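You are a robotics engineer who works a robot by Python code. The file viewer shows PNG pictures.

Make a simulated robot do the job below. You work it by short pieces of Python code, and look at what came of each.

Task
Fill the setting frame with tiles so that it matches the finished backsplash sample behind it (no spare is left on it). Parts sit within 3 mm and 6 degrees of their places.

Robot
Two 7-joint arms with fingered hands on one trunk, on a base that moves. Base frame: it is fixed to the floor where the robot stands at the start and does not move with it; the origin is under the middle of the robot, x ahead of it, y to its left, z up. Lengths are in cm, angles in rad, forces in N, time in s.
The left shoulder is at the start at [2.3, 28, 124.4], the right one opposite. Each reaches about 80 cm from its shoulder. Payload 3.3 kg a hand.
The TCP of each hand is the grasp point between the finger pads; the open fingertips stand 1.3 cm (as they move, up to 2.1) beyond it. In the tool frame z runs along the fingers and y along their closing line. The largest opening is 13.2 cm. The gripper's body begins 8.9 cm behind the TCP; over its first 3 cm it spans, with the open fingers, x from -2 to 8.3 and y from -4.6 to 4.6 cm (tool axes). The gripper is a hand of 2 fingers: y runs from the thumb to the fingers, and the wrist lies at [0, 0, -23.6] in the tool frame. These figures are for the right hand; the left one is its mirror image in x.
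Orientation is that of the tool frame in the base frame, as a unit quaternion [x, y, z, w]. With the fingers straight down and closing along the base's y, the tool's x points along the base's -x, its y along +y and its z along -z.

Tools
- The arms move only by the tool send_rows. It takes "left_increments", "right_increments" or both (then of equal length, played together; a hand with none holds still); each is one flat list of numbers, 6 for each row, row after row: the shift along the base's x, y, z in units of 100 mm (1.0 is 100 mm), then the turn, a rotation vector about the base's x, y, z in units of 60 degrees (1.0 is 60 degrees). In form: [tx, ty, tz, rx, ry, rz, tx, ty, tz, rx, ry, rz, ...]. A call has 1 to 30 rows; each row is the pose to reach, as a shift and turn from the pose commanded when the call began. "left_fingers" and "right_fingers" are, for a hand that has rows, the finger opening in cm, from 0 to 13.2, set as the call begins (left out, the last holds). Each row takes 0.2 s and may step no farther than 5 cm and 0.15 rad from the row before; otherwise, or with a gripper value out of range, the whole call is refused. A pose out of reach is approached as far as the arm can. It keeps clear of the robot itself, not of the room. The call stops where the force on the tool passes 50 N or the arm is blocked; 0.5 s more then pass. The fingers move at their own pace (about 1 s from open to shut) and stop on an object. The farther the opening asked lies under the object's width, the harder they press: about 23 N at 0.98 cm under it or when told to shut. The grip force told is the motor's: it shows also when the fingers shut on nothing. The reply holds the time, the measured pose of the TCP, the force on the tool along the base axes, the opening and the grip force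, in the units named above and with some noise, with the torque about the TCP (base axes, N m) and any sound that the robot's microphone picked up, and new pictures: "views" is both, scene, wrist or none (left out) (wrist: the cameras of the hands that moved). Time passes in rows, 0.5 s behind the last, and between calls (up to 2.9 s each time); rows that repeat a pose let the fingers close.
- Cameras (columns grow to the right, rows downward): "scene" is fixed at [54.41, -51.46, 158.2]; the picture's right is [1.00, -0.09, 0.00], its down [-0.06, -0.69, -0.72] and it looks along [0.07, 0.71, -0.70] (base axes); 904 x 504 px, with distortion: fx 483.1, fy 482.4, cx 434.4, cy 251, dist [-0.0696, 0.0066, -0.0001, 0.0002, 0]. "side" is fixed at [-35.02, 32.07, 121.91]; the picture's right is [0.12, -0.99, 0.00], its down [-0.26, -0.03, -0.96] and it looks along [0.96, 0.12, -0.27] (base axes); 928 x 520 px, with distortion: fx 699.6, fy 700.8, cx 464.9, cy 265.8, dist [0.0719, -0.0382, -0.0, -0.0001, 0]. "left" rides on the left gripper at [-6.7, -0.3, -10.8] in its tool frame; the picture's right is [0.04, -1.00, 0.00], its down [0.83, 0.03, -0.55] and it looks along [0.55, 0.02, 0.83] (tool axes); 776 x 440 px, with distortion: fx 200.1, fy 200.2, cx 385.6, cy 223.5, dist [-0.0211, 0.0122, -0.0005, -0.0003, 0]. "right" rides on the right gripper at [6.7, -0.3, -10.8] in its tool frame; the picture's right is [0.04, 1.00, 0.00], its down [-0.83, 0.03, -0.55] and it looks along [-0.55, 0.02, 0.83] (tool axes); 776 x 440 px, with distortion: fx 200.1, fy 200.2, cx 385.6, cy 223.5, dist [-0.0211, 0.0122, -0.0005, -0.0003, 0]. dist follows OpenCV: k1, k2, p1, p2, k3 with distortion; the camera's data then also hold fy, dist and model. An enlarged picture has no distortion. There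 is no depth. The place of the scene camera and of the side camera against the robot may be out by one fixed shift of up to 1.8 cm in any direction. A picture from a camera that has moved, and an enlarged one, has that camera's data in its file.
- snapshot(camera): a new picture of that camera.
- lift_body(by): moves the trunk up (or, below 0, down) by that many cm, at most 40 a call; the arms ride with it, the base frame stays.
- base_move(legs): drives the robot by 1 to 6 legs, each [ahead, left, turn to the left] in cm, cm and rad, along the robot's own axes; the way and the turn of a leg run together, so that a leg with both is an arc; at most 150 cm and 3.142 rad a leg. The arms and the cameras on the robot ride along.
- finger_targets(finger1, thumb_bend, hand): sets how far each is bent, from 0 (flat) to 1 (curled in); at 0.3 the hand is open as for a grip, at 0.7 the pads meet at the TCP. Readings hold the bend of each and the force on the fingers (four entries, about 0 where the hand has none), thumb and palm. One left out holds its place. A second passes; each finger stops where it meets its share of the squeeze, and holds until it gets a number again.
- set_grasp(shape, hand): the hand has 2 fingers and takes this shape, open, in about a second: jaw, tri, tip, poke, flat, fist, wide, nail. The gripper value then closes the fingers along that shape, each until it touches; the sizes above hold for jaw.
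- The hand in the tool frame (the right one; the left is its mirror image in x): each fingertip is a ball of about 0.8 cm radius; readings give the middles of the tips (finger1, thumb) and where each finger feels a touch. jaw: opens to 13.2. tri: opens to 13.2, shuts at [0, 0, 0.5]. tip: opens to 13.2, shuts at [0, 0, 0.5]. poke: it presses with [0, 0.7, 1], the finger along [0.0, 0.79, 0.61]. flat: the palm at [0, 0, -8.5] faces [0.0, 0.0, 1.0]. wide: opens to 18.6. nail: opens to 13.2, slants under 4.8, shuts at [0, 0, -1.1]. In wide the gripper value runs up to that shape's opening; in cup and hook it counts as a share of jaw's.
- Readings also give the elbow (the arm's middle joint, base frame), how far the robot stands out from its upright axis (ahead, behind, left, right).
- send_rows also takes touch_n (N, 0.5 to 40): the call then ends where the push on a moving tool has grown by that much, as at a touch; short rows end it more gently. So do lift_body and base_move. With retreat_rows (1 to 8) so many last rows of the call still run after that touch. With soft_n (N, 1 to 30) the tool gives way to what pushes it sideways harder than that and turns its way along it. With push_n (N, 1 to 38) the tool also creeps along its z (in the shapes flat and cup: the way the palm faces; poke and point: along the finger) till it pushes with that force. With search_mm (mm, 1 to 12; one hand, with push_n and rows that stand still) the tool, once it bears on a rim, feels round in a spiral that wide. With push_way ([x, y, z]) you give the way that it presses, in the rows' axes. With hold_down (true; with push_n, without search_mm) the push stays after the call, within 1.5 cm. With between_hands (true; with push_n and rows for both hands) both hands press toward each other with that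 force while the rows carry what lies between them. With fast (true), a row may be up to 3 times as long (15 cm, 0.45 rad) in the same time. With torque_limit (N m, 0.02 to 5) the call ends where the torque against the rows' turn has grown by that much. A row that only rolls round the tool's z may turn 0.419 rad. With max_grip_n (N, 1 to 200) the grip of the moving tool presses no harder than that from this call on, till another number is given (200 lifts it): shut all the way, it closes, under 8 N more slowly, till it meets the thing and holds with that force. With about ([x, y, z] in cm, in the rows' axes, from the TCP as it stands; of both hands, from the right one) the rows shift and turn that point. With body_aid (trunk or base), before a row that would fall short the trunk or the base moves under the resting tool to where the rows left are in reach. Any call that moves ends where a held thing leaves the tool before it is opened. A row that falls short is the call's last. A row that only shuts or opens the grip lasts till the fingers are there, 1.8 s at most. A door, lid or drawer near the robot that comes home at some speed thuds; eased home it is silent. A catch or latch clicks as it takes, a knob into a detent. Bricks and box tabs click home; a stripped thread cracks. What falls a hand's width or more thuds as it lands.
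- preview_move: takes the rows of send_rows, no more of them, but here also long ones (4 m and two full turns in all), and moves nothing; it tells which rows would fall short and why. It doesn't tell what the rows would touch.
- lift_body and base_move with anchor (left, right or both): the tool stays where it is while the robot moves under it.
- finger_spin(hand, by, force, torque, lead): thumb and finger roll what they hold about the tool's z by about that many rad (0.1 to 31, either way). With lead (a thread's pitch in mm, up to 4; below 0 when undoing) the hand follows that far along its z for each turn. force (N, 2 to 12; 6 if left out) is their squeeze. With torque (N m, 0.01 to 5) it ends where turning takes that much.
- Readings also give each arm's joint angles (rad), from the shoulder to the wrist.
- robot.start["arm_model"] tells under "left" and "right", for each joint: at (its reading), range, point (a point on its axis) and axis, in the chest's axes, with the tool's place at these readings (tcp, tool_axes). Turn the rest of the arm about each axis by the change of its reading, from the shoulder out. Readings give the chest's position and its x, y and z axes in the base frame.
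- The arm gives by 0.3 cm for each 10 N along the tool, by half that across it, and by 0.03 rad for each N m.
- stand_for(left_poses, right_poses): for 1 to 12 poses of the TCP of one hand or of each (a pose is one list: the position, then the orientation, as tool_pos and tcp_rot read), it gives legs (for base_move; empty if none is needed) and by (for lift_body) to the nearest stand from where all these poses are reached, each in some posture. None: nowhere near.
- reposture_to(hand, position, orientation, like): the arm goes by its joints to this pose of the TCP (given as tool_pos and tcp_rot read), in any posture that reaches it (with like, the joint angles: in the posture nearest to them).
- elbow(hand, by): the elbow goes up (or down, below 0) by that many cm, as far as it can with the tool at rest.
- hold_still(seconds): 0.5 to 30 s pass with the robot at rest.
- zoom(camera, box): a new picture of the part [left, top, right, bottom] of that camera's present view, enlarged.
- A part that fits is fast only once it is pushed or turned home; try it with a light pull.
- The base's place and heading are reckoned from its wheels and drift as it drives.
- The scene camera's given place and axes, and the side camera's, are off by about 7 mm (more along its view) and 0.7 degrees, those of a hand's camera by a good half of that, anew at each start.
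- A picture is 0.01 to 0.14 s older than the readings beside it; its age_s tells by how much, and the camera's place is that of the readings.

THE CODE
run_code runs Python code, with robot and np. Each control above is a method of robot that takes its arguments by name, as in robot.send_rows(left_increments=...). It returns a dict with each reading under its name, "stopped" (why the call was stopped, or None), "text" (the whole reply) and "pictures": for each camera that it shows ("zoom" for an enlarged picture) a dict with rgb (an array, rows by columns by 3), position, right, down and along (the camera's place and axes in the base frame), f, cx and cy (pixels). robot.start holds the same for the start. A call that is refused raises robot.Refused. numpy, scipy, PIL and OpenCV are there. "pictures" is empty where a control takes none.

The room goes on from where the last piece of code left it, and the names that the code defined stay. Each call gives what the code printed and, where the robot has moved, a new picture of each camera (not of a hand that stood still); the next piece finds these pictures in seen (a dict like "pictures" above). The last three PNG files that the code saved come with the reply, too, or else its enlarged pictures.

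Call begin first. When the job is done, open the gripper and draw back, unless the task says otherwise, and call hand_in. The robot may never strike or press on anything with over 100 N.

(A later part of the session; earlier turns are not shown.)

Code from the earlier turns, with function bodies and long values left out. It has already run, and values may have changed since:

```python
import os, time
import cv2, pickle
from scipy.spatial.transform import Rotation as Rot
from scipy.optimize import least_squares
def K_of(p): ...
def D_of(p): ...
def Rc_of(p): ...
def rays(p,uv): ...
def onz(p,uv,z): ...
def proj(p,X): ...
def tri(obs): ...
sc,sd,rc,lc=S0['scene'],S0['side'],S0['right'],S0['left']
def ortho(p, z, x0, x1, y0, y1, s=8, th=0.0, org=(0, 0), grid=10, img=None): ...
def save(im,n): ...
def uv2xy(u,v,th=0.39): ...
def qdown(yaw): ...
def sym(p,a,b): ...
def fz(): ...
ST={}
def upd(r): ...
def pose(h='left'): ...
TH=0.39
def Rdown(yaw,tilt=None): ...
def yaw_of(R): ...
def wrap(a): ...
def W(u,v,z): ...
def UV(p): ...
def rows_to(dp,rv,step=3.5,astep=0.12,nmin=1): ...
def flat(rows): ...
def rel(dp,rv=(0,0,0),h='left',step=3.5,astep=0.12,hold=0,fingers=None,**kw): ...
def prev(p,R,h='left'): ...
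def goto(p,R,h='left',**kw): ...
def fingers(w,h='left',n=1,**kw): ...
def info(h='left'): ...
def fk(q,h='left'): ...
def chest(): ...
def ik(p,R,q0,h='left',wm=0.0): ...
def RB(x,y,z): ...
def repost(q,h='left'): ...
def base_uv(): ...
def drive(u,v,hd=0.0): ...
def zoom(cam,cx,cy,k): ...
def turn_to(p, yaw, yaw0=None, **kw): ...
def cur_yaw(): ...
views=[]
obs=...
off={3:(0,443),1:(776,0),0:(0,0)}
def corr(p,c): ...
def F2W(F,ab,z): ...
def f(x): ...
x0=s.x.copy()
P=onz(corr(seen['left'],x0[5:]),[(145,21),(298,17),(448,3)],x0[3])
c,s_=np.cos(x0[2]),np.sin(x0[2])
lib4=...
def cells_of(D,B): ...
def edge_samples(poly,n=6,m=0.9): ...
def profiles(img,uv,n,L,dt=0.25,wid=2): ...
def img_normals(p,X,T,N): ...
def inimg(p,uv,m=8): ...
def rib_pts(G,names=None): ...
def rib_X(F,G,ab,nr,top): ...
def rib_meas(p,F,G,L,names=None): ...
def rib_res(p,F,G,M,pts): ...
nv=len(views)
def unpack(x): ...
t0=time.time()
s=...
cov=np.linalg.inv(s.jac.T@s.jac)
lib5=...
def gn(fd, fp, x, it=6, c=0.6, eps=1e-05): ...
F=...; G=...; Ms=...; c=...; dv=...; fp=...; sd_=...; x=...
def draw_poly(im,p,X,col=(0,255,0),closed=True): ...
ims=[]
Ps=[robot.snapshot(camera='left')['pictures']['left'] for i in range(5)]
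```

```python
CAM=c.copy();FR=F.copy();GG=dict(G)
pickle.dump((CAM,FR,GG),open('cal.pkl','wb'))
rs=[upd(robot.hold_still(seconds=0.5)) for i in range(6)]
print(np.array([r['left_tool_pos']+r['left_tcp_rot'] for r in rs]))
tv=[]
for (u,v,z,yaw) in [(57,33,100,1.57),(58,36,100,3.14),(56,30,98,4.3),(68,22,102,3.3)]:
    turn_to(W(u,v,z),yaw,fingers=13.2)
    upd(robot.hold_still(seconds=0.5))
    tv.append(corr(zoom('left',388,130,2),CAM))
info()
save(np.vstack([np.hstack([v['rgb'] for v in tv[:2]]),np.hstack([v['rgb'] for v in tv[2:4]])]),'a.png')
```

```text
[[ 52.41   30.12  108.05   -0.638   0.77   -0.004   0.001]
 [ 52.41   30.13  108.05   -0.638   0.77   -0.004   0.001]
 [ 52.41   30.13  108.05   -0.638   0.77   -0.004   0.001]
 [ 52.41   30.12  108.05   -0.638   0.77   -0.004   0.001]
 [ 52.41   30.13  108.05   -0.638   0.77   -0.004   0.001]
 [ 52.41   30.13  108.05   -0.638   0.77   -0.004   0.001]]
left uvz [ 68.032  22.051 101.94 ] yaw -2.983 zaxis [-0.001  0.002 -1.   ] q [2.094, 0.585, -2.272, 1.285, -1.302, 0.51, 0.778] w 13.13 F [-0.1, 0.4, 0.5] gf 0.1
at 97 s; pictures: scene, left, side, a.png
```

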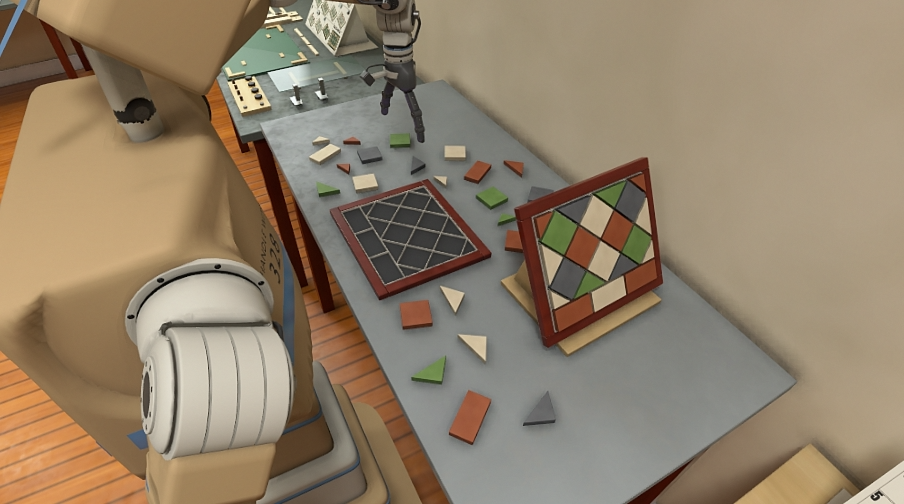

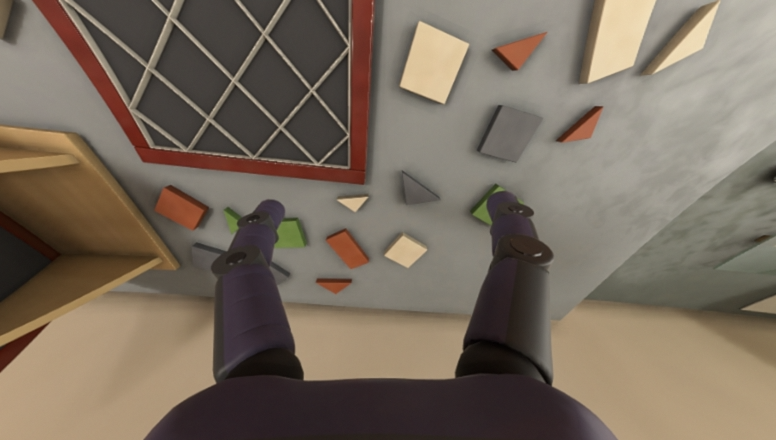

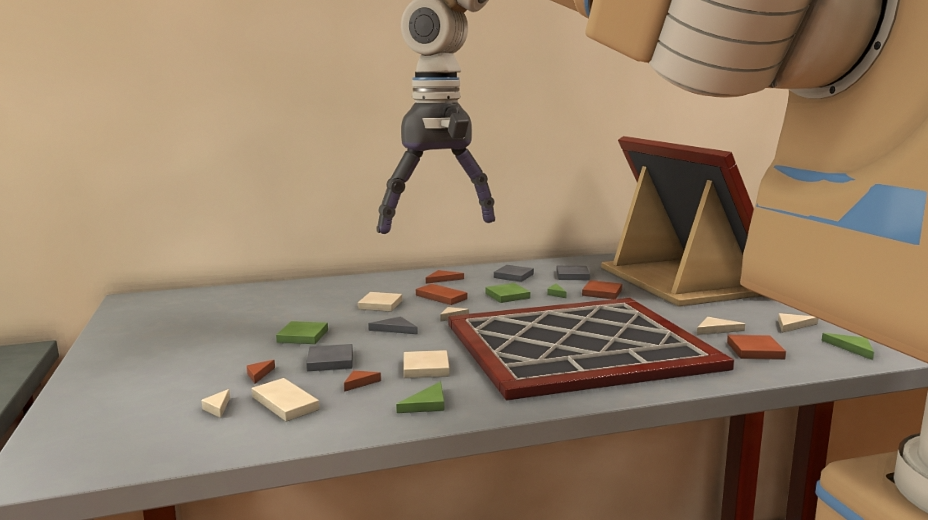

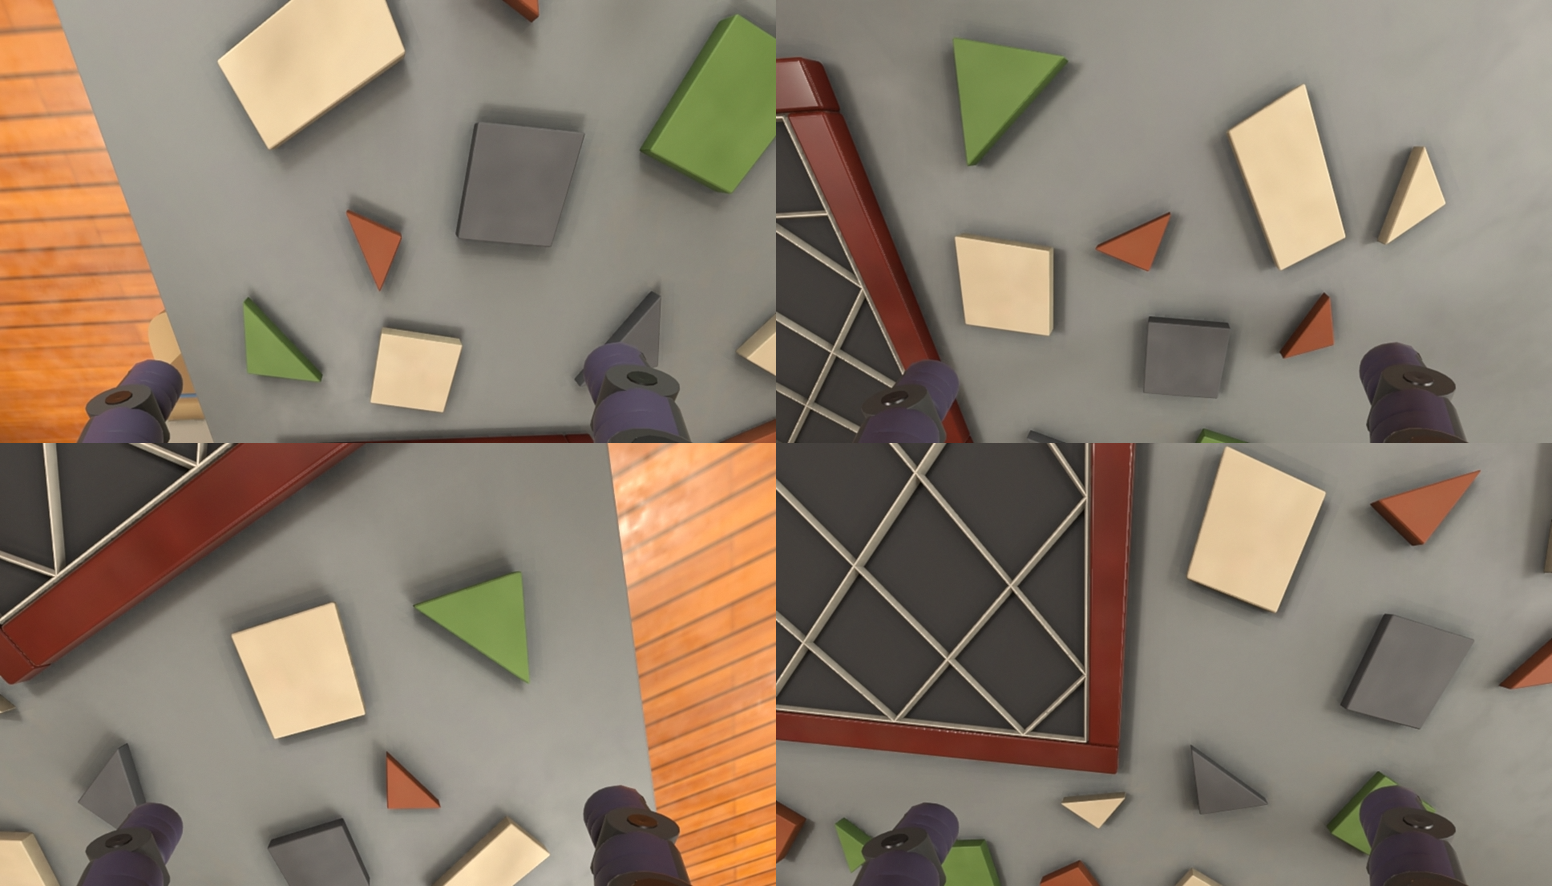

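```python
lib6=r'''
def inset(poly,g):
    n=len(poly);out=[]
    for i in range(n):
        A=[];b=[]
        for a,c in((poly[i-1],poly[i]),(poly[i],poly[(i+1)%n])):
            t=(c-a)/np.linalg.norm(c-a);nn=np.array([-t[1],t[0]]);A.append(nn);b.append(nn@a+g)
        out.append(np.linalg.solve(A,b))
    return np.array(out)
def rot2(a): return np.array([[np.cos(a),-np.sin(a)],[np.sin(a),np.cos(a)]])
CELLS=cells_of(8.4,4.7)
def cell_pose(name,g=None):
    # centroid (frame axes) and angle of the tile's own x axis; own polygon
    P=inset(CELLS[name],TG if g is None else g);c=P.mean(0);k=name[0]
    d=P[0]-c if k in'HC' else (P[1]-P[0])
    a=np.arctan2(d[1],d[0])
    return c,a,(P-c)@rot2(a)
def shape(k,g=None): return cell_pose({'S':'S_m_l','H':'H_l','C':'C_f_l','B':'B_m'}[k],g)[2]
SYM={'S':np.pi/2,'B':np.pi,'H':2*np.pi,'C':2*np.pi}
def tile_model(k,g=None,n=10):
    return edge_samples(shape(k,g),n=n,m=0.45)
def tile_X(mod,R,t,T,top):
    return np.c_[mod[0],np.where(top,0,-T)]@R.T+t
def finger_mask(p):
    im=cv2.GaussianBlur(p['rgb'],(0,0),1.5).astype(int)
    m=((im[...,2]-im[...,1]>9)&(im[...,0]-im[...,1]>1)&(im[...,0]-im[...,2]<10)).astype(np.uint8)
    m=cv2.morphologyEx(m,cv2.MORPH_OPEN,np.ones((5,5)))
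    return cv2.dilate(m,np.ones((11,11)))
def tile_edges(p,k,R,t,T,g=None,n=10):
    mod=tile_model(k,g,n);m=len(mod[0]);o=np.ones(m,bool)
    N=np.c_[mod[1],np.zeros(m)]@R.T;Tg=np.c_[mod[2],np.zeros(m)]@R.T
    Xt=tile_X(mod,R,t,T,o);Xb=tile_X(mod,R,t,T,~o)
    ut,nt=img_normals(p,Xt,Tg,N);ub,nb=img_normals(p,Xb,Tg,N)
    wd=np.sum((ut-ub)*nt,1)
    it=np.where((wd<=0)|(wd>5))[0];ib=np.where(wd>0)[0]
    return np.r_[it,ib],np.r_[np.ones(len(it),bool),np.zeros(len(ib),bool)],np.r_[ut[it],ub[ib]],np.r_[nt[it],nb[ib]],np.r_[wd[it],wd[ib]]
def tile_meas(p,k,R,t,T,L,g=None,mask=None,n=10):
    i,top,uv,nn,wd=tile_edges(p,k,R,t,T,g,n)
    ok=inimg(p,uv,L+4);uv=np.where(ok[:,None],uv,10)
    if mask is not None: ok&=mask[uv[:,1].astype(int),uv[:,0].astype(int)]==0
    s,pr=profiles(p['rgb'].astype(np.float32),uv,nn,L+3)
    d=np.linalg.norm(pr[:,6:]-pr[:,:-6],axis=2);sm=s[3:-3]
    lo=np.where(top&(wd>5),-np.minimum(L,wd/2),-L);hi=np.where((~top)&(wd>5),np.minimum(L,wd/2),L)
    dd=np.where((sm[None]>=lo[:,None])&(sm[None]<=hi[:,None]),d*np.exp(-0.5*(sm[None]/(1.2*L))**2),0)
    kk=dd.argmax(1);ii=np.arange(len(kk));pk=d[ii,kk]
    idx=np.clip(kk[:,None]+np.arange(-5,6)[None],0,d.shape[1]-1);w=np.clip(d[ii[:,None],idx]-0.6*pk[:,None],0,None)+1e-9
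    e=(w*sm[idx]).sum(1)/w.sum(1)
    ok&=pk>6
    return dict(i=i[ok],top=top[ok],m=(uv+e[:,None]*nn)[ok],n=nn[ok],N=len(i),ns=n)
def tile_res(p,k,R,t,T,M,g=None):
    mod=tile_model(k,g,M['ns']);mod=[a[M['i']] for a in mod]
    return np.sum((proj(p,tile_X(mod,R,t,T,M['top']))-M['m'])*M['n'],1)
def Rz(a): return Rot.from_euler('z',a).as_matrix()
def grad_img(p,sg):
    im=cv2.GaussianBlur(p['rgb'].astype(np.float32),(0,0),sg)
    return cv2.Sobel(im,cv2.CV_32F,1,0)/8*sg,cv2.Sobel(im,cv2.CV_32F,0,1)/8*sg
def tile_search(p,k,xy,z,angs,rad=1.5,step=0.12):
    sc=p['f']/np.linalg.norm(np.r_[xy,z]-p['position'])
    gx,gy=grad_img(p,max(1.0,0.09*sc));H,Wd=gx.shape[:2]
    o=np.arange(-rad,rad+1e-6,step);O=np.array([(a,b,0) for a in o for b in o]);best=(-1,)
    for a in angs:
        R=Rz(a);t=np.r_[xy,z];i,top,uv,nn,wd=tile_edges(p,k,R,t,TT,n=6)
        mod=[q[i] for q in tile_model(k,None,6)];X=tile_X(mod,R,t,TT,top)
        U=proj(p,(X[None]+O[:,None]).reshape(-1,3));x=np.clip(np.round(U[:,0]),0,Wd-1).astype(int);y=np.clip(np.round(U[:,1]),0,H-1).astype(int)
        n2=np.tile(nn,(len(O),1));v=np.linalg.norm(gx[y,x]*n2[:,:1]+gy[y,x]*n2[:,1:],axis=1).reshape(len(O),-1)
        w=np.where(top&(wd>5),0.5,1.0);s=(np.sqrt(v)*w).sum(1)/w.sum();j=s.argmax()
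        if s[j]>best[0]: best=(s[j],xy[0]+O[j,0],xy[1]+O[j,1],a)
    return np.array(best[1:]),best[0]
def tile_fit3(p,k,x,z,mask=None):
    x=np.array(x,float);sc=p['f']/np.linalg.norm(np.r_[x[:2],z]-p['position'])
    for L in(max(4,0.25*sc),max(3,0.12*sc),max(2,0.07*sc)):
        M=tile_meas(p,k,Rz(x[2]),np.r_[x[:2],z],TT,L,mask=mask)
        x,r,s=gn(lambda x:tile_res(p,k,Rz(x[2]),np.r_[x[:2],z],TT,M),lambda x:np.zeros(0),x,it=4,c=max(0.5,L/5))
    return x,(float(np.mean(np.abs(r)<max(1,0.04*sc))*len(r)/M['N']),float(np.median(np.abs(r))/sc))
def draw_tile(im,p,k,R,t,col=(0,255,255),bottom=True):
    P=shape(k);draw_poly(im,p,np.c_[P,np.zeros(len(P))]@R.T+t,col)
    if bottom: draw_poly(im,p,np.c_[P,np.full(len(P),-TT)]@R.T+t,(255,0,255))
'''
open('lib6.py','w').write(lib6); exec(lib6)
TG=0.2;TT=1.2;ZT=84.7
# rough places from clicks in view 1
clk={'cS':('S',1,(1003-776,290)),'gH':('H',1,(997-776,88)),'tC':('C',1,(1142-776,245)),'cB':('B',1,(1292-776,180)),'kS':('S',1,(1187-776,360))}
TP={}
for n,(k,vi,uv) in clk.items():
    xy=onz(tv[vi],uv,ZT+TT)[0][:2]
    x,sc_=tile_search(tv[vi],k,xy,ZT+TT,np.arange(0,SYM[k],0.06),rad=0.6)
    x,q=tile_fit3(tv[vi],k,x,ZT+TT);TP[n]=x;print(n,UV(x[:2]),x[2],sc_,q)
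names=list(clk)
x=np.r_[ZT+TT,TT,[TG]*4,np.concatenate([TP[n] for n in names])]
KI={'S':0,'H':1,'C':2,'B':3}
fm=[finger_mask(p) for p in tv]
for L in (8,5,3,2):
    MM=[(vi,j,tile_meas(tv[vi],clk[n][0],Rz(x[8+3*j]),np.r_[x[6+3*j:8+3*j],x[0]],x[1],L,x[2+KI[clk[n][0]]],fm[vi])) for vi in range(4) for j,n in enumerate(names)]
    MM=[m for m in MM if len(m[2]['i'])>5]
    def fd(x): return np.concatenate([tile_res(tv[vi],clk[names[j]][0],Rz(x[8+3*j]),np.r_[x[6+3*j:8+3*j],x[0]],x[1],M,x[2+KI[clk[names[j]][0]]]) for vi,j,M in MM])
    x,r,sd_=gn(fd,lambda x:np.zeros(0),x,it=4,c=max(.6,L/5))
    print(L,x[:6],len(r),np.median(np.abs(r)))
```

```text
cS [58.94  25.916] 0.20323320906711173 5.467106717554924 (0.5, 0.06997939527840491)
gH [49.201 27.735] 4.14792093009454 3.580695083664506 (0.75, 0.010920235486593849)
tC [56.566 34.391] 0.7424521281502058 4.628548163313904 (0.7666666666666667, 0.02441208585043894)
cB [54.058 42.834] 0.8529184128371885 5.734206582959556 (0.725, 0.025994226345378613)
kS [64.415 37.23 ] 0.27427533278985083 3.46575073178743 (0.8, 0.022089074093400912)
8 [85.806  0.993  0.213  0.231  0.22   0.253] 692 0.7752288247519235
5 [85.802  1.002  0.209  0.231  0.223  0.267] 678 0.6924066318424268
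3 [85.808  1.054  0.211  0.234  0.227  0.264] 663 0.4739874271295061
2 [85.804  1.074  0.215  0.234  0.23   0.262] 649 0.42169016371109225
at 97 s; pictures: none, as the robot has not moved
```

```python
x=np.r_[x[:21],np.zeros(24)]
def tvv(x,vi): return corr(tv[vi],x[21+6*vi:27+6*vi])
for L in (5,3,2,2):
    MM=[(vi,j,tile_meas(tvv(x,vi),clk[n][0],Rz(x[8+3*j]),np.r_[x[6+3*j:8+3*j],x[0]],x[1],L,x[2+KI[clk[n][0]]],fm[vi])) for vi in range(4) for j,n in enumerate(names)]
    MM=[m for m in MM if len(m[2]['i'])>5]
    def fd(x):
        V=[tvv(x,vi) for vi in range(4)]
        return np.concatenate([tile_res(V[vi],clk[names[j]][0],Rz(x[8+3*j]),np.r_[x[6+3*j:8+3*j],x[0]],x[1],M,x[2+KI[clk[names[j]][0]]]) for vi,j,M in MM])
    x,r,sd_=gn(fd,lambda x:(x[21:].reshape(-1,6)/np.array([.05]*3+[.0015]*3)).ravel(),x,it=4,c=max(.5,L/5))
    print(L,x[:6],len(r),np.median(np.abs(r)),sd_[:3])
print(x[21:].reshape(-1,6)*np.array([1,1,1,1e3,1e3,1e3]))
TG=float(x[2:6].mean());TT=float(x[1])
ims=[]
for vi in(0,1):
    im=tv[vi]['rgb'].copy()
    for j,n in enumerate(names): draw_tile(im,tvv(x,vi),clk[n][0],Rz(x[8+3*j]),np.r_[x[6+3*j:8+3*j],x[0]])
    ims.append(im)
save(np.hstack(ims),'a.png')
```

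```text
5 [86.07   1.111  0.257  0.251  0.236  0.328] 674 0.2872651080811809 [0.092 0.026 0.01 ]
3 [86.176  1.108  0.27   0.257  0.246  0.361] 682 0.19028447342420154 [0.086 0.015 0.009]
2 [86.083  1.128  0.258  0.251  0.241  0.389] 683 0.16502442949576332 [0.088 0.013 0.009]
2 [86.033  1.137  0.253  0.248  0.238  0.418] 680 0.15146930904126094 [0.09  0.013 0.009]
[[ 0.004  0.082  0.033 -1.997 -1.41   2.605]
 [ 0.004 -0.034 -0.053  0.822  0.1   -0.022]
 [ 0.061  0.015  0.032 -1.6    3.568 -0.786]
 [ 0.015  0.072  0.076 -2.007  0.046  0.617]]
at 97 s; pictures: a.png
```

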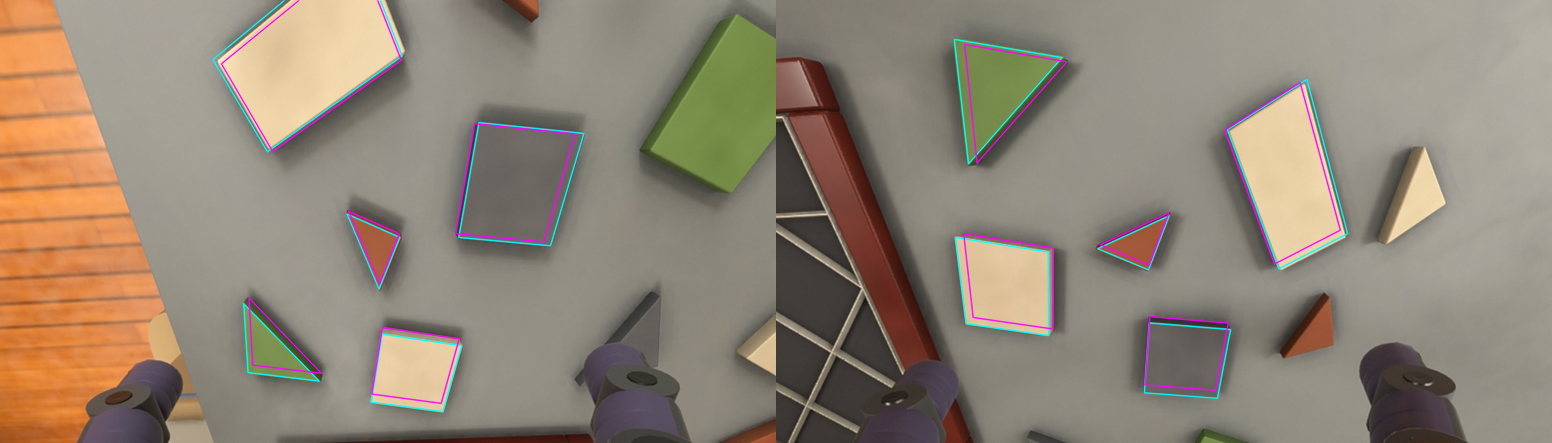

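```python
ims=[]
for k in (8,9):
    im=views[k]['rgb'].copy();p=corr(views[k],CAM+dv[k])
    for n,P in CELLS.items(): draw_poly(im,p,F2W(FR,P,FR[3]),(0,255,255))
    ims.append(im)
save(np.hstack(ims),'a.png')
def W2F(F,X): return (np.asarray(X)[...,:2]-F[:2])@rot2(F[2])
print(W2F(FR,onz(corr(views[8],CAM+dv[8]),[(162,311),(324,404),(373,343),(203,227)],FR[3])))
print(W2F(FR,onz(corr(views[9],CAM+dv[9]),[(639,361),(471,418),(441,355),(626,278)],FR[3])))
P=onz(tvv(x,1),[(1228-776,131),(1305-776,84),(1346-776,237),(1281-776,269)],86.03);print(np.linalg.norm(P-np.roll(P,1,0),axis=1))
```

```text
[[-12.789  12.527]
 [-12.75    4.136]
 [ -8.45    4.204]
 [ -8.392  12.506]]
[[-12.827 -12.61 ]
 [-12.713  -4.3  ]
 [ -8.513  -4.228]
 [ -8.378 -12.566]]
[7.845 3.989 7.843 3.884]
at 97 s; pictures: a.png
```

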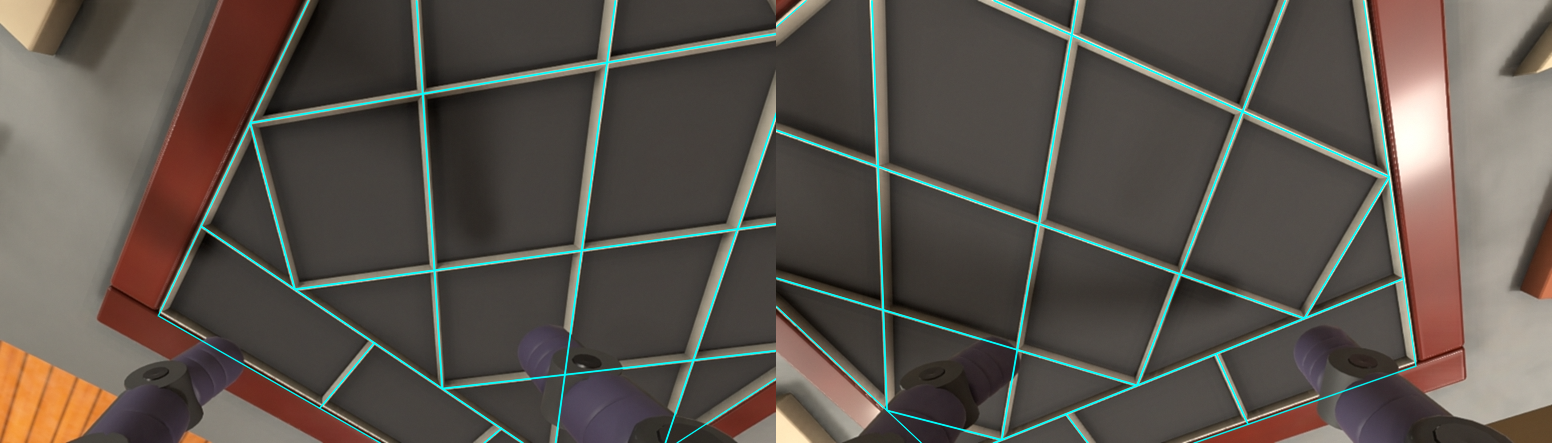

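```python
lib4=lib4.replace("    k=d.argmax(1);ii=np.arange(len(k));pk=d[ii,k]\n","    lm=np.zeros_like(d,bool);lm[:,1:-1]=(d[:,1:-1]>=d[:,:-2])&(d[:,1:-1]>=d[:,2:])&(d[:,1:-1]>np.maximum(10,0.3*d.max(1))[:,None])\n    k=d.shape[1]-1-lm[:,::-1].argmax(1);ii=np.arange(len(k));pk=np.where(lm.any(1),d[ii,k],0)\n").replace("ok&=(pk>12)","ok&=(pk>10)")
open('lib4.py','w').write(lib4); exec(lib4)
xt=x.copy()
x=np.r_[FR,8.4,4.4,0.5,0.05,0.15,CAM,dv.ravel()]
for L in (5,3,2.5):
    F,G,c,dv=unpack(x)
    Ms=[rib_meas(corr(views[k],c+dv[k]),F,G,L) for k in range(nv)]
    def fd(x):
        F,G,c,dv=unpack(x);pts=rib_pts(G)
        return np.concatenate([rib_res(corr(views[k],c+dv[k]),F,G,Ms[k],pts) for k in range(nv)])
    x,r,sd_=gn(fd,fp,x,it=5,c=.4)
    F,G,c,dv=unpack(x)
    print(L,len(r),F,{k:round(float(v),3) for k,v in G.items()},c[:3],c[3:]*1000,np.std(r),np.median(np.abs(r)))
print(dv*np.array([1,1,1,1e3,1e3,1e3]))
```

```text
5 3600 [56.202 28.29   0.407 86.185] {'D': 8.39, 'B': 4.669, 'h': 0.454, 't0': 0.065, 't1': 0.148} [0.123 0.287 0.299] [ 1.061 -0.03  -8.557] 0.8334979912853031 0.11802462066752921
3 3592 [56.2   28.288  0.407 86.17 ] {'D': 8.389, 'B': 4.692, 'h': 0.45, 't0': 0.069, 't1': 0.147} [0.123 0.285 0.308] [ 1.151 -0.016 -8.656] 0.6270648682451928 0.1162036696537567
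2.5 3578 [56.2   28.288  0.407 86.166] {'D': 8.389, 'B': 4.698, 'h': 0.449, 't0': 0.069, 't1': 0.147} [0.124 0.284 0.312] [ 1.199 -0.056 -8.652] 0.5142783755354173 0.11470598225445003
[[ 0.093  0.004 -0.002 -1.041  2.121  0.577]
 [ 0.055  0.013  0.027  0.446  1.28  -0.683]
 [ 0.04   0.032 -0.023 -0.122  0.552  0.921]
 [ 0.002  0.027  0.015 -0.114  0.515 -0.231]
 [-0.017  0.005  0.067  0.304  0.295  1.512]
 [ 0.025 -0.056 -0.069  0.014 -0.323 -0.149]
 [-0.081  0.049 -0.017 -0.572 -1.642 -0.552]
 [-0.034  0.02   0.009 -0.257 -1.886 -0.735]
 [ 0.003 -0.011 -0.003 -0.085  0.596 -0.183]
 [-0.068 -0.031  0.022  1.018 -0.727 -0.675]
 [-0.016 -0.049 -0.026  0.464 -0.783 -0.198]]
at 97 s; pictures: none, as the robot has not moved
```

```python
ims=[]
for k,(l,t) in ((8,(140,210)),(9,(430,270)),(1,(200,300)),(0,(170,130))):
    p=corr(views[k],c+dv[k]);K=3
    im=cv2.resize(views[k]['rgb'][t:t+140,l:l+240],None,fx=K,fy=K,interpolation=cv2.INTER_CUBIC)
    rr=rib_res(p,F,G,Ms[k],rib_pts(G))
    for m,e in zip(Ms[k]['m'],rr): cv2.circle(im,(int(round((m[0]-l+.5)*K-.5)),int(round((m[1]-t+.5)*K-.5))),2,(0,255,0) if abs(e)<.5 else (255,0,0),-1)
    ims.append(im)
save(np.vstack([np.hstack(ims[:2]),np.hstack(ims[2:])]),'a.png')
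```

```text
at 97 s; pictures: a.png
```

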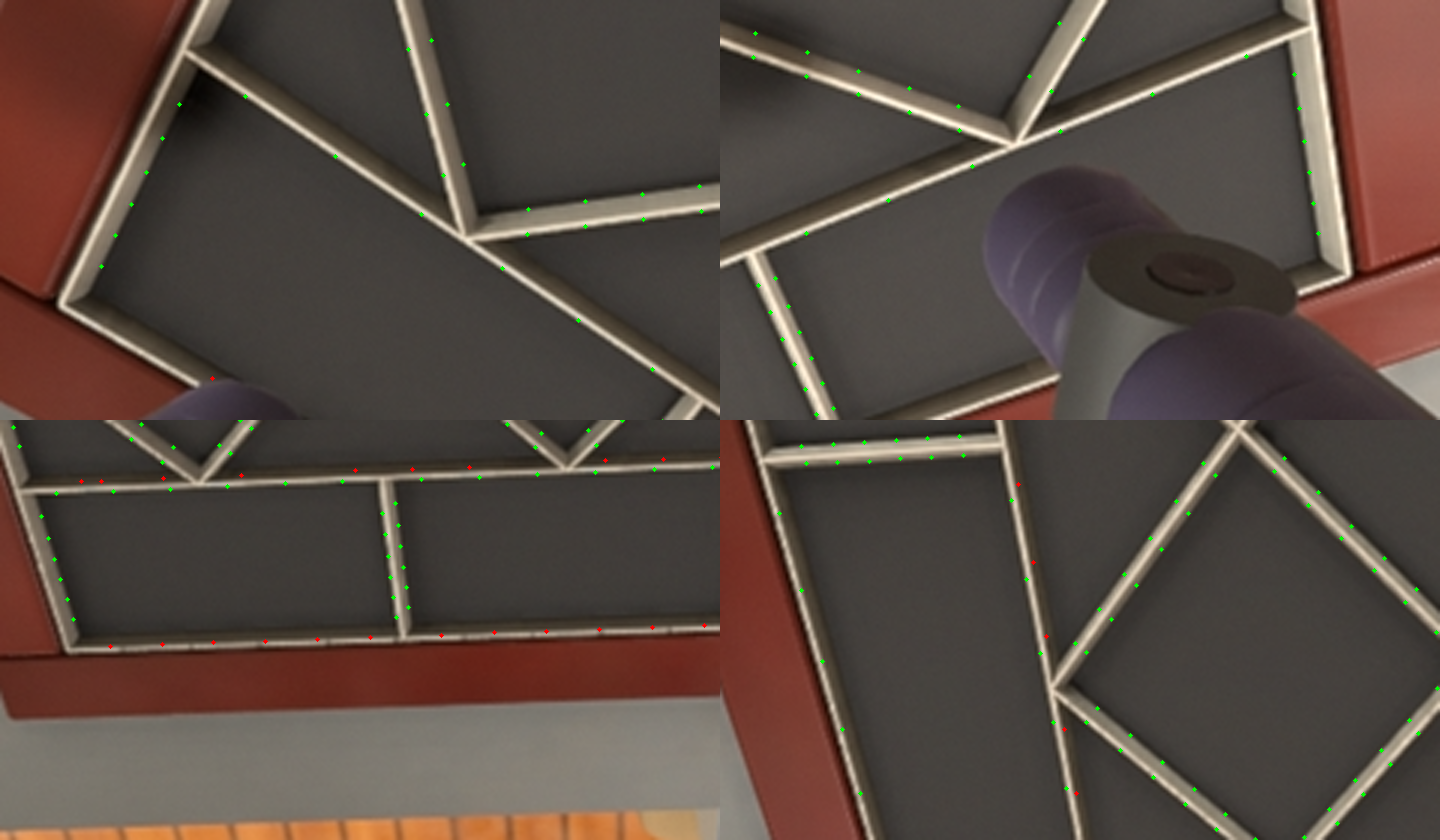

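```python
lib4=lib4.replace("    top=np.sum((ut-ub)*n,1)>0\n","    top=np.sum((ut-ub)*n,1)>0;dark=nr[:,0]>0.9;top|=dark\n").replace("lm[:,::-1].argmax(1);ii","lm[:,::-1].argmax(1);k=np.where(dark,d.argmax(1),k);ii")
open('lib4.py','w').write(lib4); exec(lib4)
x[5]=4.4
for L in (4,3,2.5):
    F,G,c,dv=unpack(x)
    Ms=[rib_meas(corr(views[k],c+dv[k]),F,G,L) for k in range(nv)]
    x,r,sd_=gn(fd,fp,x,it=5,c=.4)
    F,G,c,dv=unpack(x)
    print(L,len(r),F,{k:round(float(v),3) for k,v in G.items()},c[:3],c[3:]*1000,np.std(r),np.median(np.abs(r)))
CAM=c.copy();FR=F.copy();GG=dict(G)
pickle.dump((CAM,FR,GG),open('cal.pkl','wb'))
CELLS=cells_of(GG['D'],GG['B'])
x=xt.copy();x[5]=.25
for L in (4,3,2):
    MM=[(vi,j,tile_meas(tvv(x,vi),clk[n][0],Rz(x[8+3*j]),np.r_[x[6+3*j:8+3*j],x[0]],x[1],L,x[2+KI[clk[n][0]]],fm[vi])) for vi in range(4) for j,n in enumerate(names)]
    MM=[m for m in MM if len(m[2]['i'])>5]
    def fd(x):
        V=[tvv(x,vi) for vi in range(4)]
        return np.concatenate([tile_res(V[vi],clk[names[j]][0],Rz(x[8+3*j]),np.r_[x[6+3*j:8+3*j],x[0]],x[1],M,x[2+KI[clk[names[j]][0]]]) for vi,j,M in MM])
    x,r,sd_=gn(fd,lambda x:(x[21:].reshape(-1,6)/np.array([.05]*3+[.0015]*3)).ravel(),x,it=4,c=max(.5,L/5))
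    print(L,x[:6],len(r),np.median(np.abs(r)),sd_[:3])
```

```text
4 3597 [56.195 28.286  0.407 86.198] {'D': 8.387, 'B': 4.406, 'h': 0.464, 't0': 0.062, 't1': 0.147} [0.127 0.279 0.301] [ 0.67  -0.383 -8.214] 0.31241462015882276 0.11060569332770821
3 3601 [56.195 28.286  0.407 86.201] {'D': 8.387, 'B': 4.404, 'h': 0.465, 't0': 0.061, 't1': 0.147} [0.128 0.279 0.299] [ 0.621 -0.369 -8.253] 0.2749013375560818 0.11086798656276578
2.5 3606 [56.195 28.286  0.407 86.2  ] {'D': 8.386, 'B': 4.404, 'h': 0.465, 't0': 0.061, 't1': 0.147} [0.127 0.279 0.3  ] [ 0.632 -0.359 -8.257] 0.2563370542384352 0.11024169598853209
4 [86.067  1.138  0.253  0.248  0.237  0.283] 681 0.1834914929471748 [0.078 0.02  0.009]
3 [86.116  1.137  0.257  0.251  0.239  0.291] 681 0.15694927036629866 [0.071 0.015 0.007]
2 [86.132  1.132  0.259  0.251  0.24   0.293] 683 0.14232527080014695 [0.066 0.013 0.007]
at 97 s; pictures: none, as the robot has not moved
```

```python
TG=0.25;TT=1.15;ZTOP=86.1
lib7=r'''
def look(X,k=3):
    p,R=pose()
    cam=dict(position=p+R.apply([-6.7,-0.3,-10.8]),right=R.apply([0.04,-1,0]),down=R.apply([0.83,0.03,-0.55]),along=R.apply([0.55,0.02,0.83]),f=200.1,cx=385.6,cy=223.5)
    uv=proj(cam,X)[0]
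    return corr(zoom('left',uv[0],uv[1],k),CAM)
def fine(p,R,tol=0.035,n=3,**kw):
    for i in range(n):
        p0,R0=pose()
        if np.linalg.norm(p-p0)<tol and (R*R0.inv()).magnitude()<0.006: break
        r=goto(p,R,hold=1,**kw)
        if r['stopped']: break
def locate(k,xy,ang=None,rad=1.5,kz=3,z=None,show=None):
    z=ZTOP if z is None else z
    p=look(np.r_[xy,z],kz)
    angs=np.arange(0,SYM[k],0.06) if ang is None else ang+np.arange(-0.12,0.13,0.04)
    x,s=tile_search(p,k,np.array(xy),z,angs,rad=rad,step=0.1 if rad<=1 else 0.14)
    x,q=tile_fit3(p,k,x,z,finger_mask(p))
    im=p['rgb'].copy();draw_tile(im,p,k,Rz(x[2]),np.r_[x[:2],z]);LOG.append(im)
    print('locate',k,UV(x[:2]),'ang %.3f'%wrap(x[2]-TH),'q %.2f %.3f'%q)
    return x,q
LOG=[]
def show(n=None,name='a.png',sc=1.0):
    L=[cv2.resize(i,(int(776*sc),int(440*sc)),interpolation=cv2.INTER_AREA) for i in (LOG if n is None else LOG[-n:])]
    if not L: return
    if len(L)%2 and len(L)>1: L.append(np.zeros_like(L[0]))
    save(np.vstack([np.hstack(L[i:i+2]) for i in range(0,len(L),2)]),name);LOG.clear()
def grips(k):
    # tile axes: middle of the two ball centres, direction of the closing line, opening at contact
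    P=shape(k)
    if k=='S': return [(np.zeros(2),a,np.linalg.norm(P[1]-P[0])) for a in(0,np.pi/2)]
    if k=='B': return [(np.zeros(2),np.pi/2,np.linalg.norm(P[2]-P[1])),(np.zeros(2),0,np.linalg.norm(P[1]-P[0]))]
    out=[]
    for j in(1,2):
        A=P[j];e1=P[0]-A;e2=P[3-j]-A;b=e1/np.linalg.norm(e1)+e2/np.linalg.norm(e2);b/=np.linalg.norm(b)
        s=(-A)@b;h=np.pi/8
        out.append((A+b*(s-0.8*np.sin(h)),np.arctan2(b[1],b[0])+np.pi/2,2*(s*np.tan(h)+0.8*np.cos(h))-1.6))
    return out
def grip_pose(k,x,gi,flip):
    c,a,w=grips(k)[gi]
    return x[:2]+rot2(x[2])@c, x[2]+a-np.pi/2-TH+np.pi*flip, w
def tips():
    p,R=pose();return p+R.apply(np.array(ST['left_fingertips']))
def fit_yaw(y,mid=None):
    mid=1.9+base_uv()[2] if mid is None else mid
    return y+2*np.pi*np.round((mid-y)/(2*np.pi))
'''
open('lib7.py','w').write(lib7); exec(lib7)
print(grips('C'),grips('H'),shape('C'))
xT=TP['tC']
for cell in('C_f_l','C_f_r'):
    c_,a_,_=cell_pose(cell);xc=np.r_[F2W(FR,c_,0)[0,:2],FR[2]+a_]
    for gi in(0,1):
        for fl in(0,1):
            g1,y1,w=grip_pose('C',xT,gi,fl);g2,y2,_=grip_pose('C',xc,gi,fl)
            d=np.array([-np.sin(y2+TH),np.cos(y2+TH)])*(w/2+.8)
            print(cell,gi,fl,'pick yaw %.2f place yaw %.2f'%(fit_yaw(y1),fit_yaw(y2)),W2F(FR,g2+d),W2F(FR,g2-d))
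```

```text
[(array([0.046, 0.35 ]), np.float64(0.3926990816987237), np.float64(1.9351844933294688)), (array([ 0.046, -0.35 ]), np.float64(2.7488935718910685), np.float64(1.9351844933294688))] [(array([0.131, 0.385]), np.float64(0.39269908169872414), np.float64(3.0049728583195123)), (array([ 0.131, -0.385]), np.float64(2.7488935718910685), np.float64(3.0049728583195114))] [[ 1.574 -0.   ]
 [-0.787  2.362]
 [-0.787 -2.362]]
C_f_l 0 0 pick yaw -0.83 place yaw -0.38 [ 7.484 13.13 ] [6.132 9.864]
C_f_l 0 1 pick yaw 2.32 place yaw 2.77 [6.132 9.864] [ 7.484 13.13 ]
C_f_l 1 0 pick yaw 1.53 place yaw 1.98 [ 5.67  10.325] [ 8.936 11.678]
C_f_l 1 1 pick yaw 4.67 place yaw -1.16 [ 8.936 11.678] [ 5.67  10.325]
C_f_r 0 0 pick yaw -0.83 place yaw 4.34 [  8.936 -11.678] [  5.67  -10.325]
C_f_r 0 1 pick yaw 2.32 place yaw 1.19 [  5.67  -10.325] [  8.936 -11.678]
C_f_r 1 0 pick yaw 1.53 place yaw 0.41 [ 6.132 -9.864] [  7.484 -13.13 ]
C_f_r 1 1 pick yaw 4.67 place yaw 3.55 [  7.484 -13.13 ] [ 6.132 -9.864]
at 97 s; pictures: none, as the robot has not moved
```

```python
g,y,w=grip_pose('C',xT,1,0);y=fit_yaw(y)
turn_to(np.r_[g,96],y,fingers=w+2.0)
goto(np.r_[g,89.5],Rdown(y));fine(np.r_[g,89.5],Rdown(y))
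xT,q=locate('C',xT[:2],xT[2],rad=0.6,kz=4)
g,y,w=grip_pose('C',xT,1,0);y=fit_yaw(y)
goto(np.r_[g,87.2],Rdown(y),step=1.2);fine(np.r_[g,87.2],Rdown(y));info();print(tips())
r=rel([0,0,-1.2],step=0.08,touch_n=2.5);print(r['stopped']);info();print(tips())
r=upd(robot.hold_still(seconds=0.6));print(r['text'])
xT2,q=locate('C',xT[:2],xT[2],rad=0.3,kz=4)
p=proj(sd,np.r_[g,86])[0];LOG.append(zoom('side',p[0],p[1],6)['rgb'])
show()
```

```text
locate C [56.711 34.722] ang 0.363 q 1.00 0.006
left uvz [56.964 34.396 87.17 ] yaw 1.536 zaxis [ 0.  0. -1.] q [1.789, 1.134, -2.183, 1.538, -1.145, 0.098, -1.208] w 3.97 F [0.2, 0.0, 0.6] gf 0.1
[[36.966 52.489 86.62 ]
 [42.248 54.438 86.62 ]]
stopped in row 13 (left hand): the force on the tool changed by as much as was asked; the commanded pose now lies on the row's line, as far along as the tool got
left uvz [57.028 34.445 86.54 ] yaw 1.536 zaxis [-0.     0.003 -1.   ] q [1.765, 1.126, -2.183, 1.525, -1.124, 0.094, -1.208] w 3.91 F [-0.6, -0.4, 1.1] gf 0.1
[[37.151 52.572 85.899]
 [42.288 54.51  85.991]]
time: 110.3
left_tool_pos: [39.62, 53.54, 86.53]
left_tcp_rot: [0.821, -0.571, 0.0, 0.0]
left_force: [0.2, -0.2, 2.0]
left_mean force: [-0.18, -0.29, 2.1]
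left_ft_torque: [-0.02, 0.08, -0.01]
left_gripper_width: 3.88
left_finger_force: 0.0
left_shape: jaw
left_bend: [0.58, 0.58]
left_finger forces: [1.6, 0.0, 0.0, 0.1, 0.0, 0.0]
left_fingertips: [[-0.03, 2.76, 0.52], [0.01, -2.81, 0.55]]
left_touch: [[0.03, 2.73, 1.43], -]
left_joint angles: [1.765, 1.126, -2.183, 1.524, -1.124, 0.096, -1.208]
left_elbow: [21.63, 48.99, 125.45]
right_tool_pos: [44.31, -47.4, 50.76]
right_tcp_rot: [0.502, 0.858, -0.066, 0.086]
right_force: [0.3, -0.5, 0.5]
right_mean force: [-0.01, 0.04, 0.09]
right_ft_torque: [-0.01, -0.03, 0.01]
right_gripper_width: 3.18
right_finger_force: 0.1
right_shape: jaw
right_bend: [0.61, 0.6]
right_finger forces: [0.0, 0.0, 0.0, 0.0, 0.1, 0.0]
right_fingertips: [[0.06, 2.23, 0.5], [-0.04, -2.45, 0.41]]
right_joint angles: [-0.496, 0.255, 0.0, 0.986, -0.007, -0.49, 0.003]
right_elbow: [31.29, -42.8, 98.6]
trunk travel left (down, up): [-52.7, 23.4]
robot x, y, heading: [26.04, -6.73, 0.389]
stands out: [42.0, 30.0, 60.0, 46.1]
chest position: [26.66, -6.33, 124.46]
chest axes: [[0.9245, 0.3808, -0.0157], [-0.3808, 0.9247, -0.0006], [0.0142, 0.0065, 0.9999]]
locate C [56.555 34.62 ] ang 0.363 q 0.95 0.007
at 110 s; pictures: scene, left, side, a.png
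```

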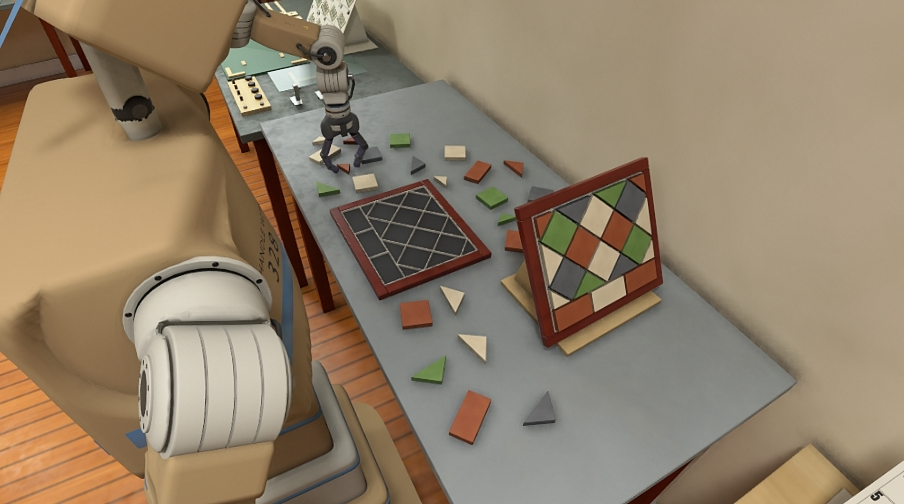

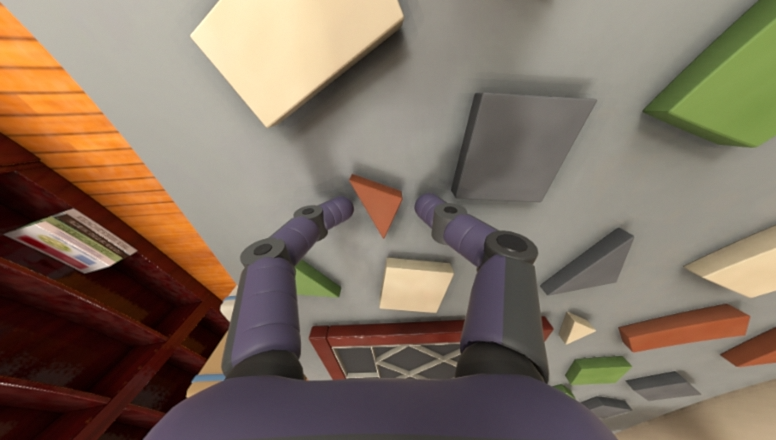

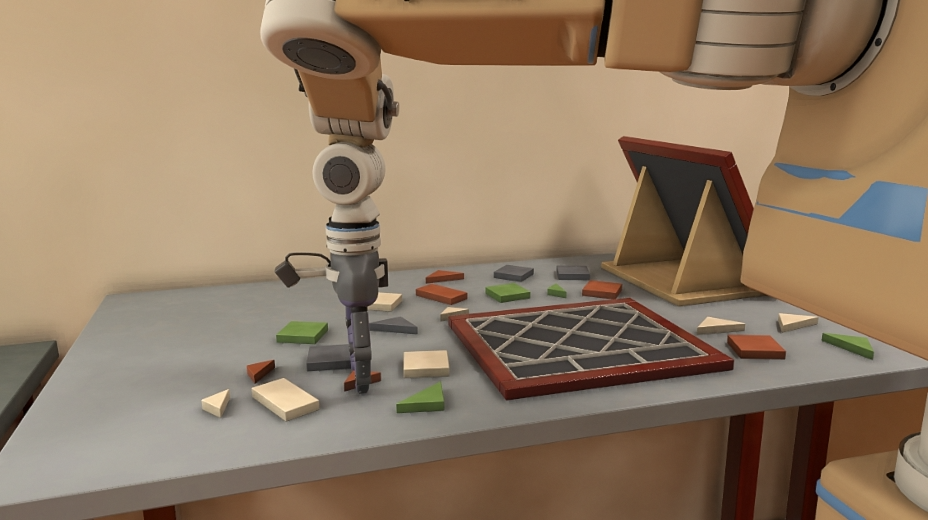

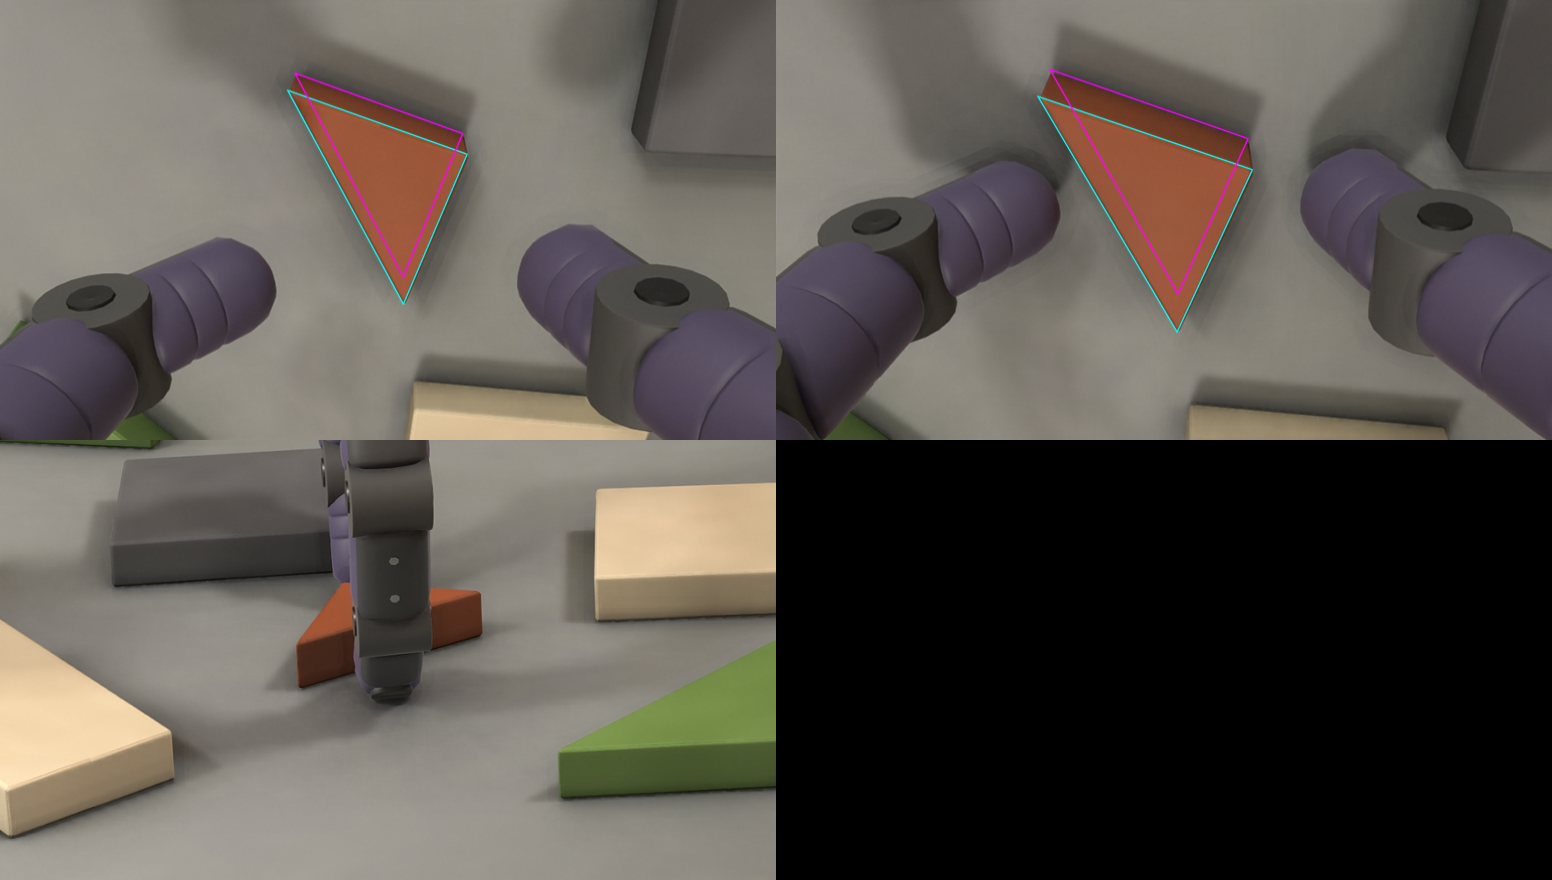

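```python
def draw_ball(im,p,X,r=0.8,col=(255,255,0)):
    d=X-p['position'];L=np.linalg.norm(d);d/=L
    a=np.cross(d,[0.3,0.2,1]);a/=np.linalg.norm(a);b=np.cross(d,a);t=np.linspace(0,2*np.pi,40)
    draw_poly(im,p,X+r*(np.cos(t)[:,None]*a+np.sin(t)[:,None]*b),col)
p=look(pose()[0]+[0,0,-0.5],6);im=p['rgb'].copy()
for X in tips(): draw_ball(im,p,X)
save(cv2.resize(im,None,fx=1.6,fy=1.6,interpolation=cv2.INTER_CUBIC),'a.png')
P,R=pose();print(R.inv().apply(p['position']-P), p['f'])
```

```text
[ -6.149  -0.25  -10.473] 1197.0
at 110 s; pictures: a.png
```

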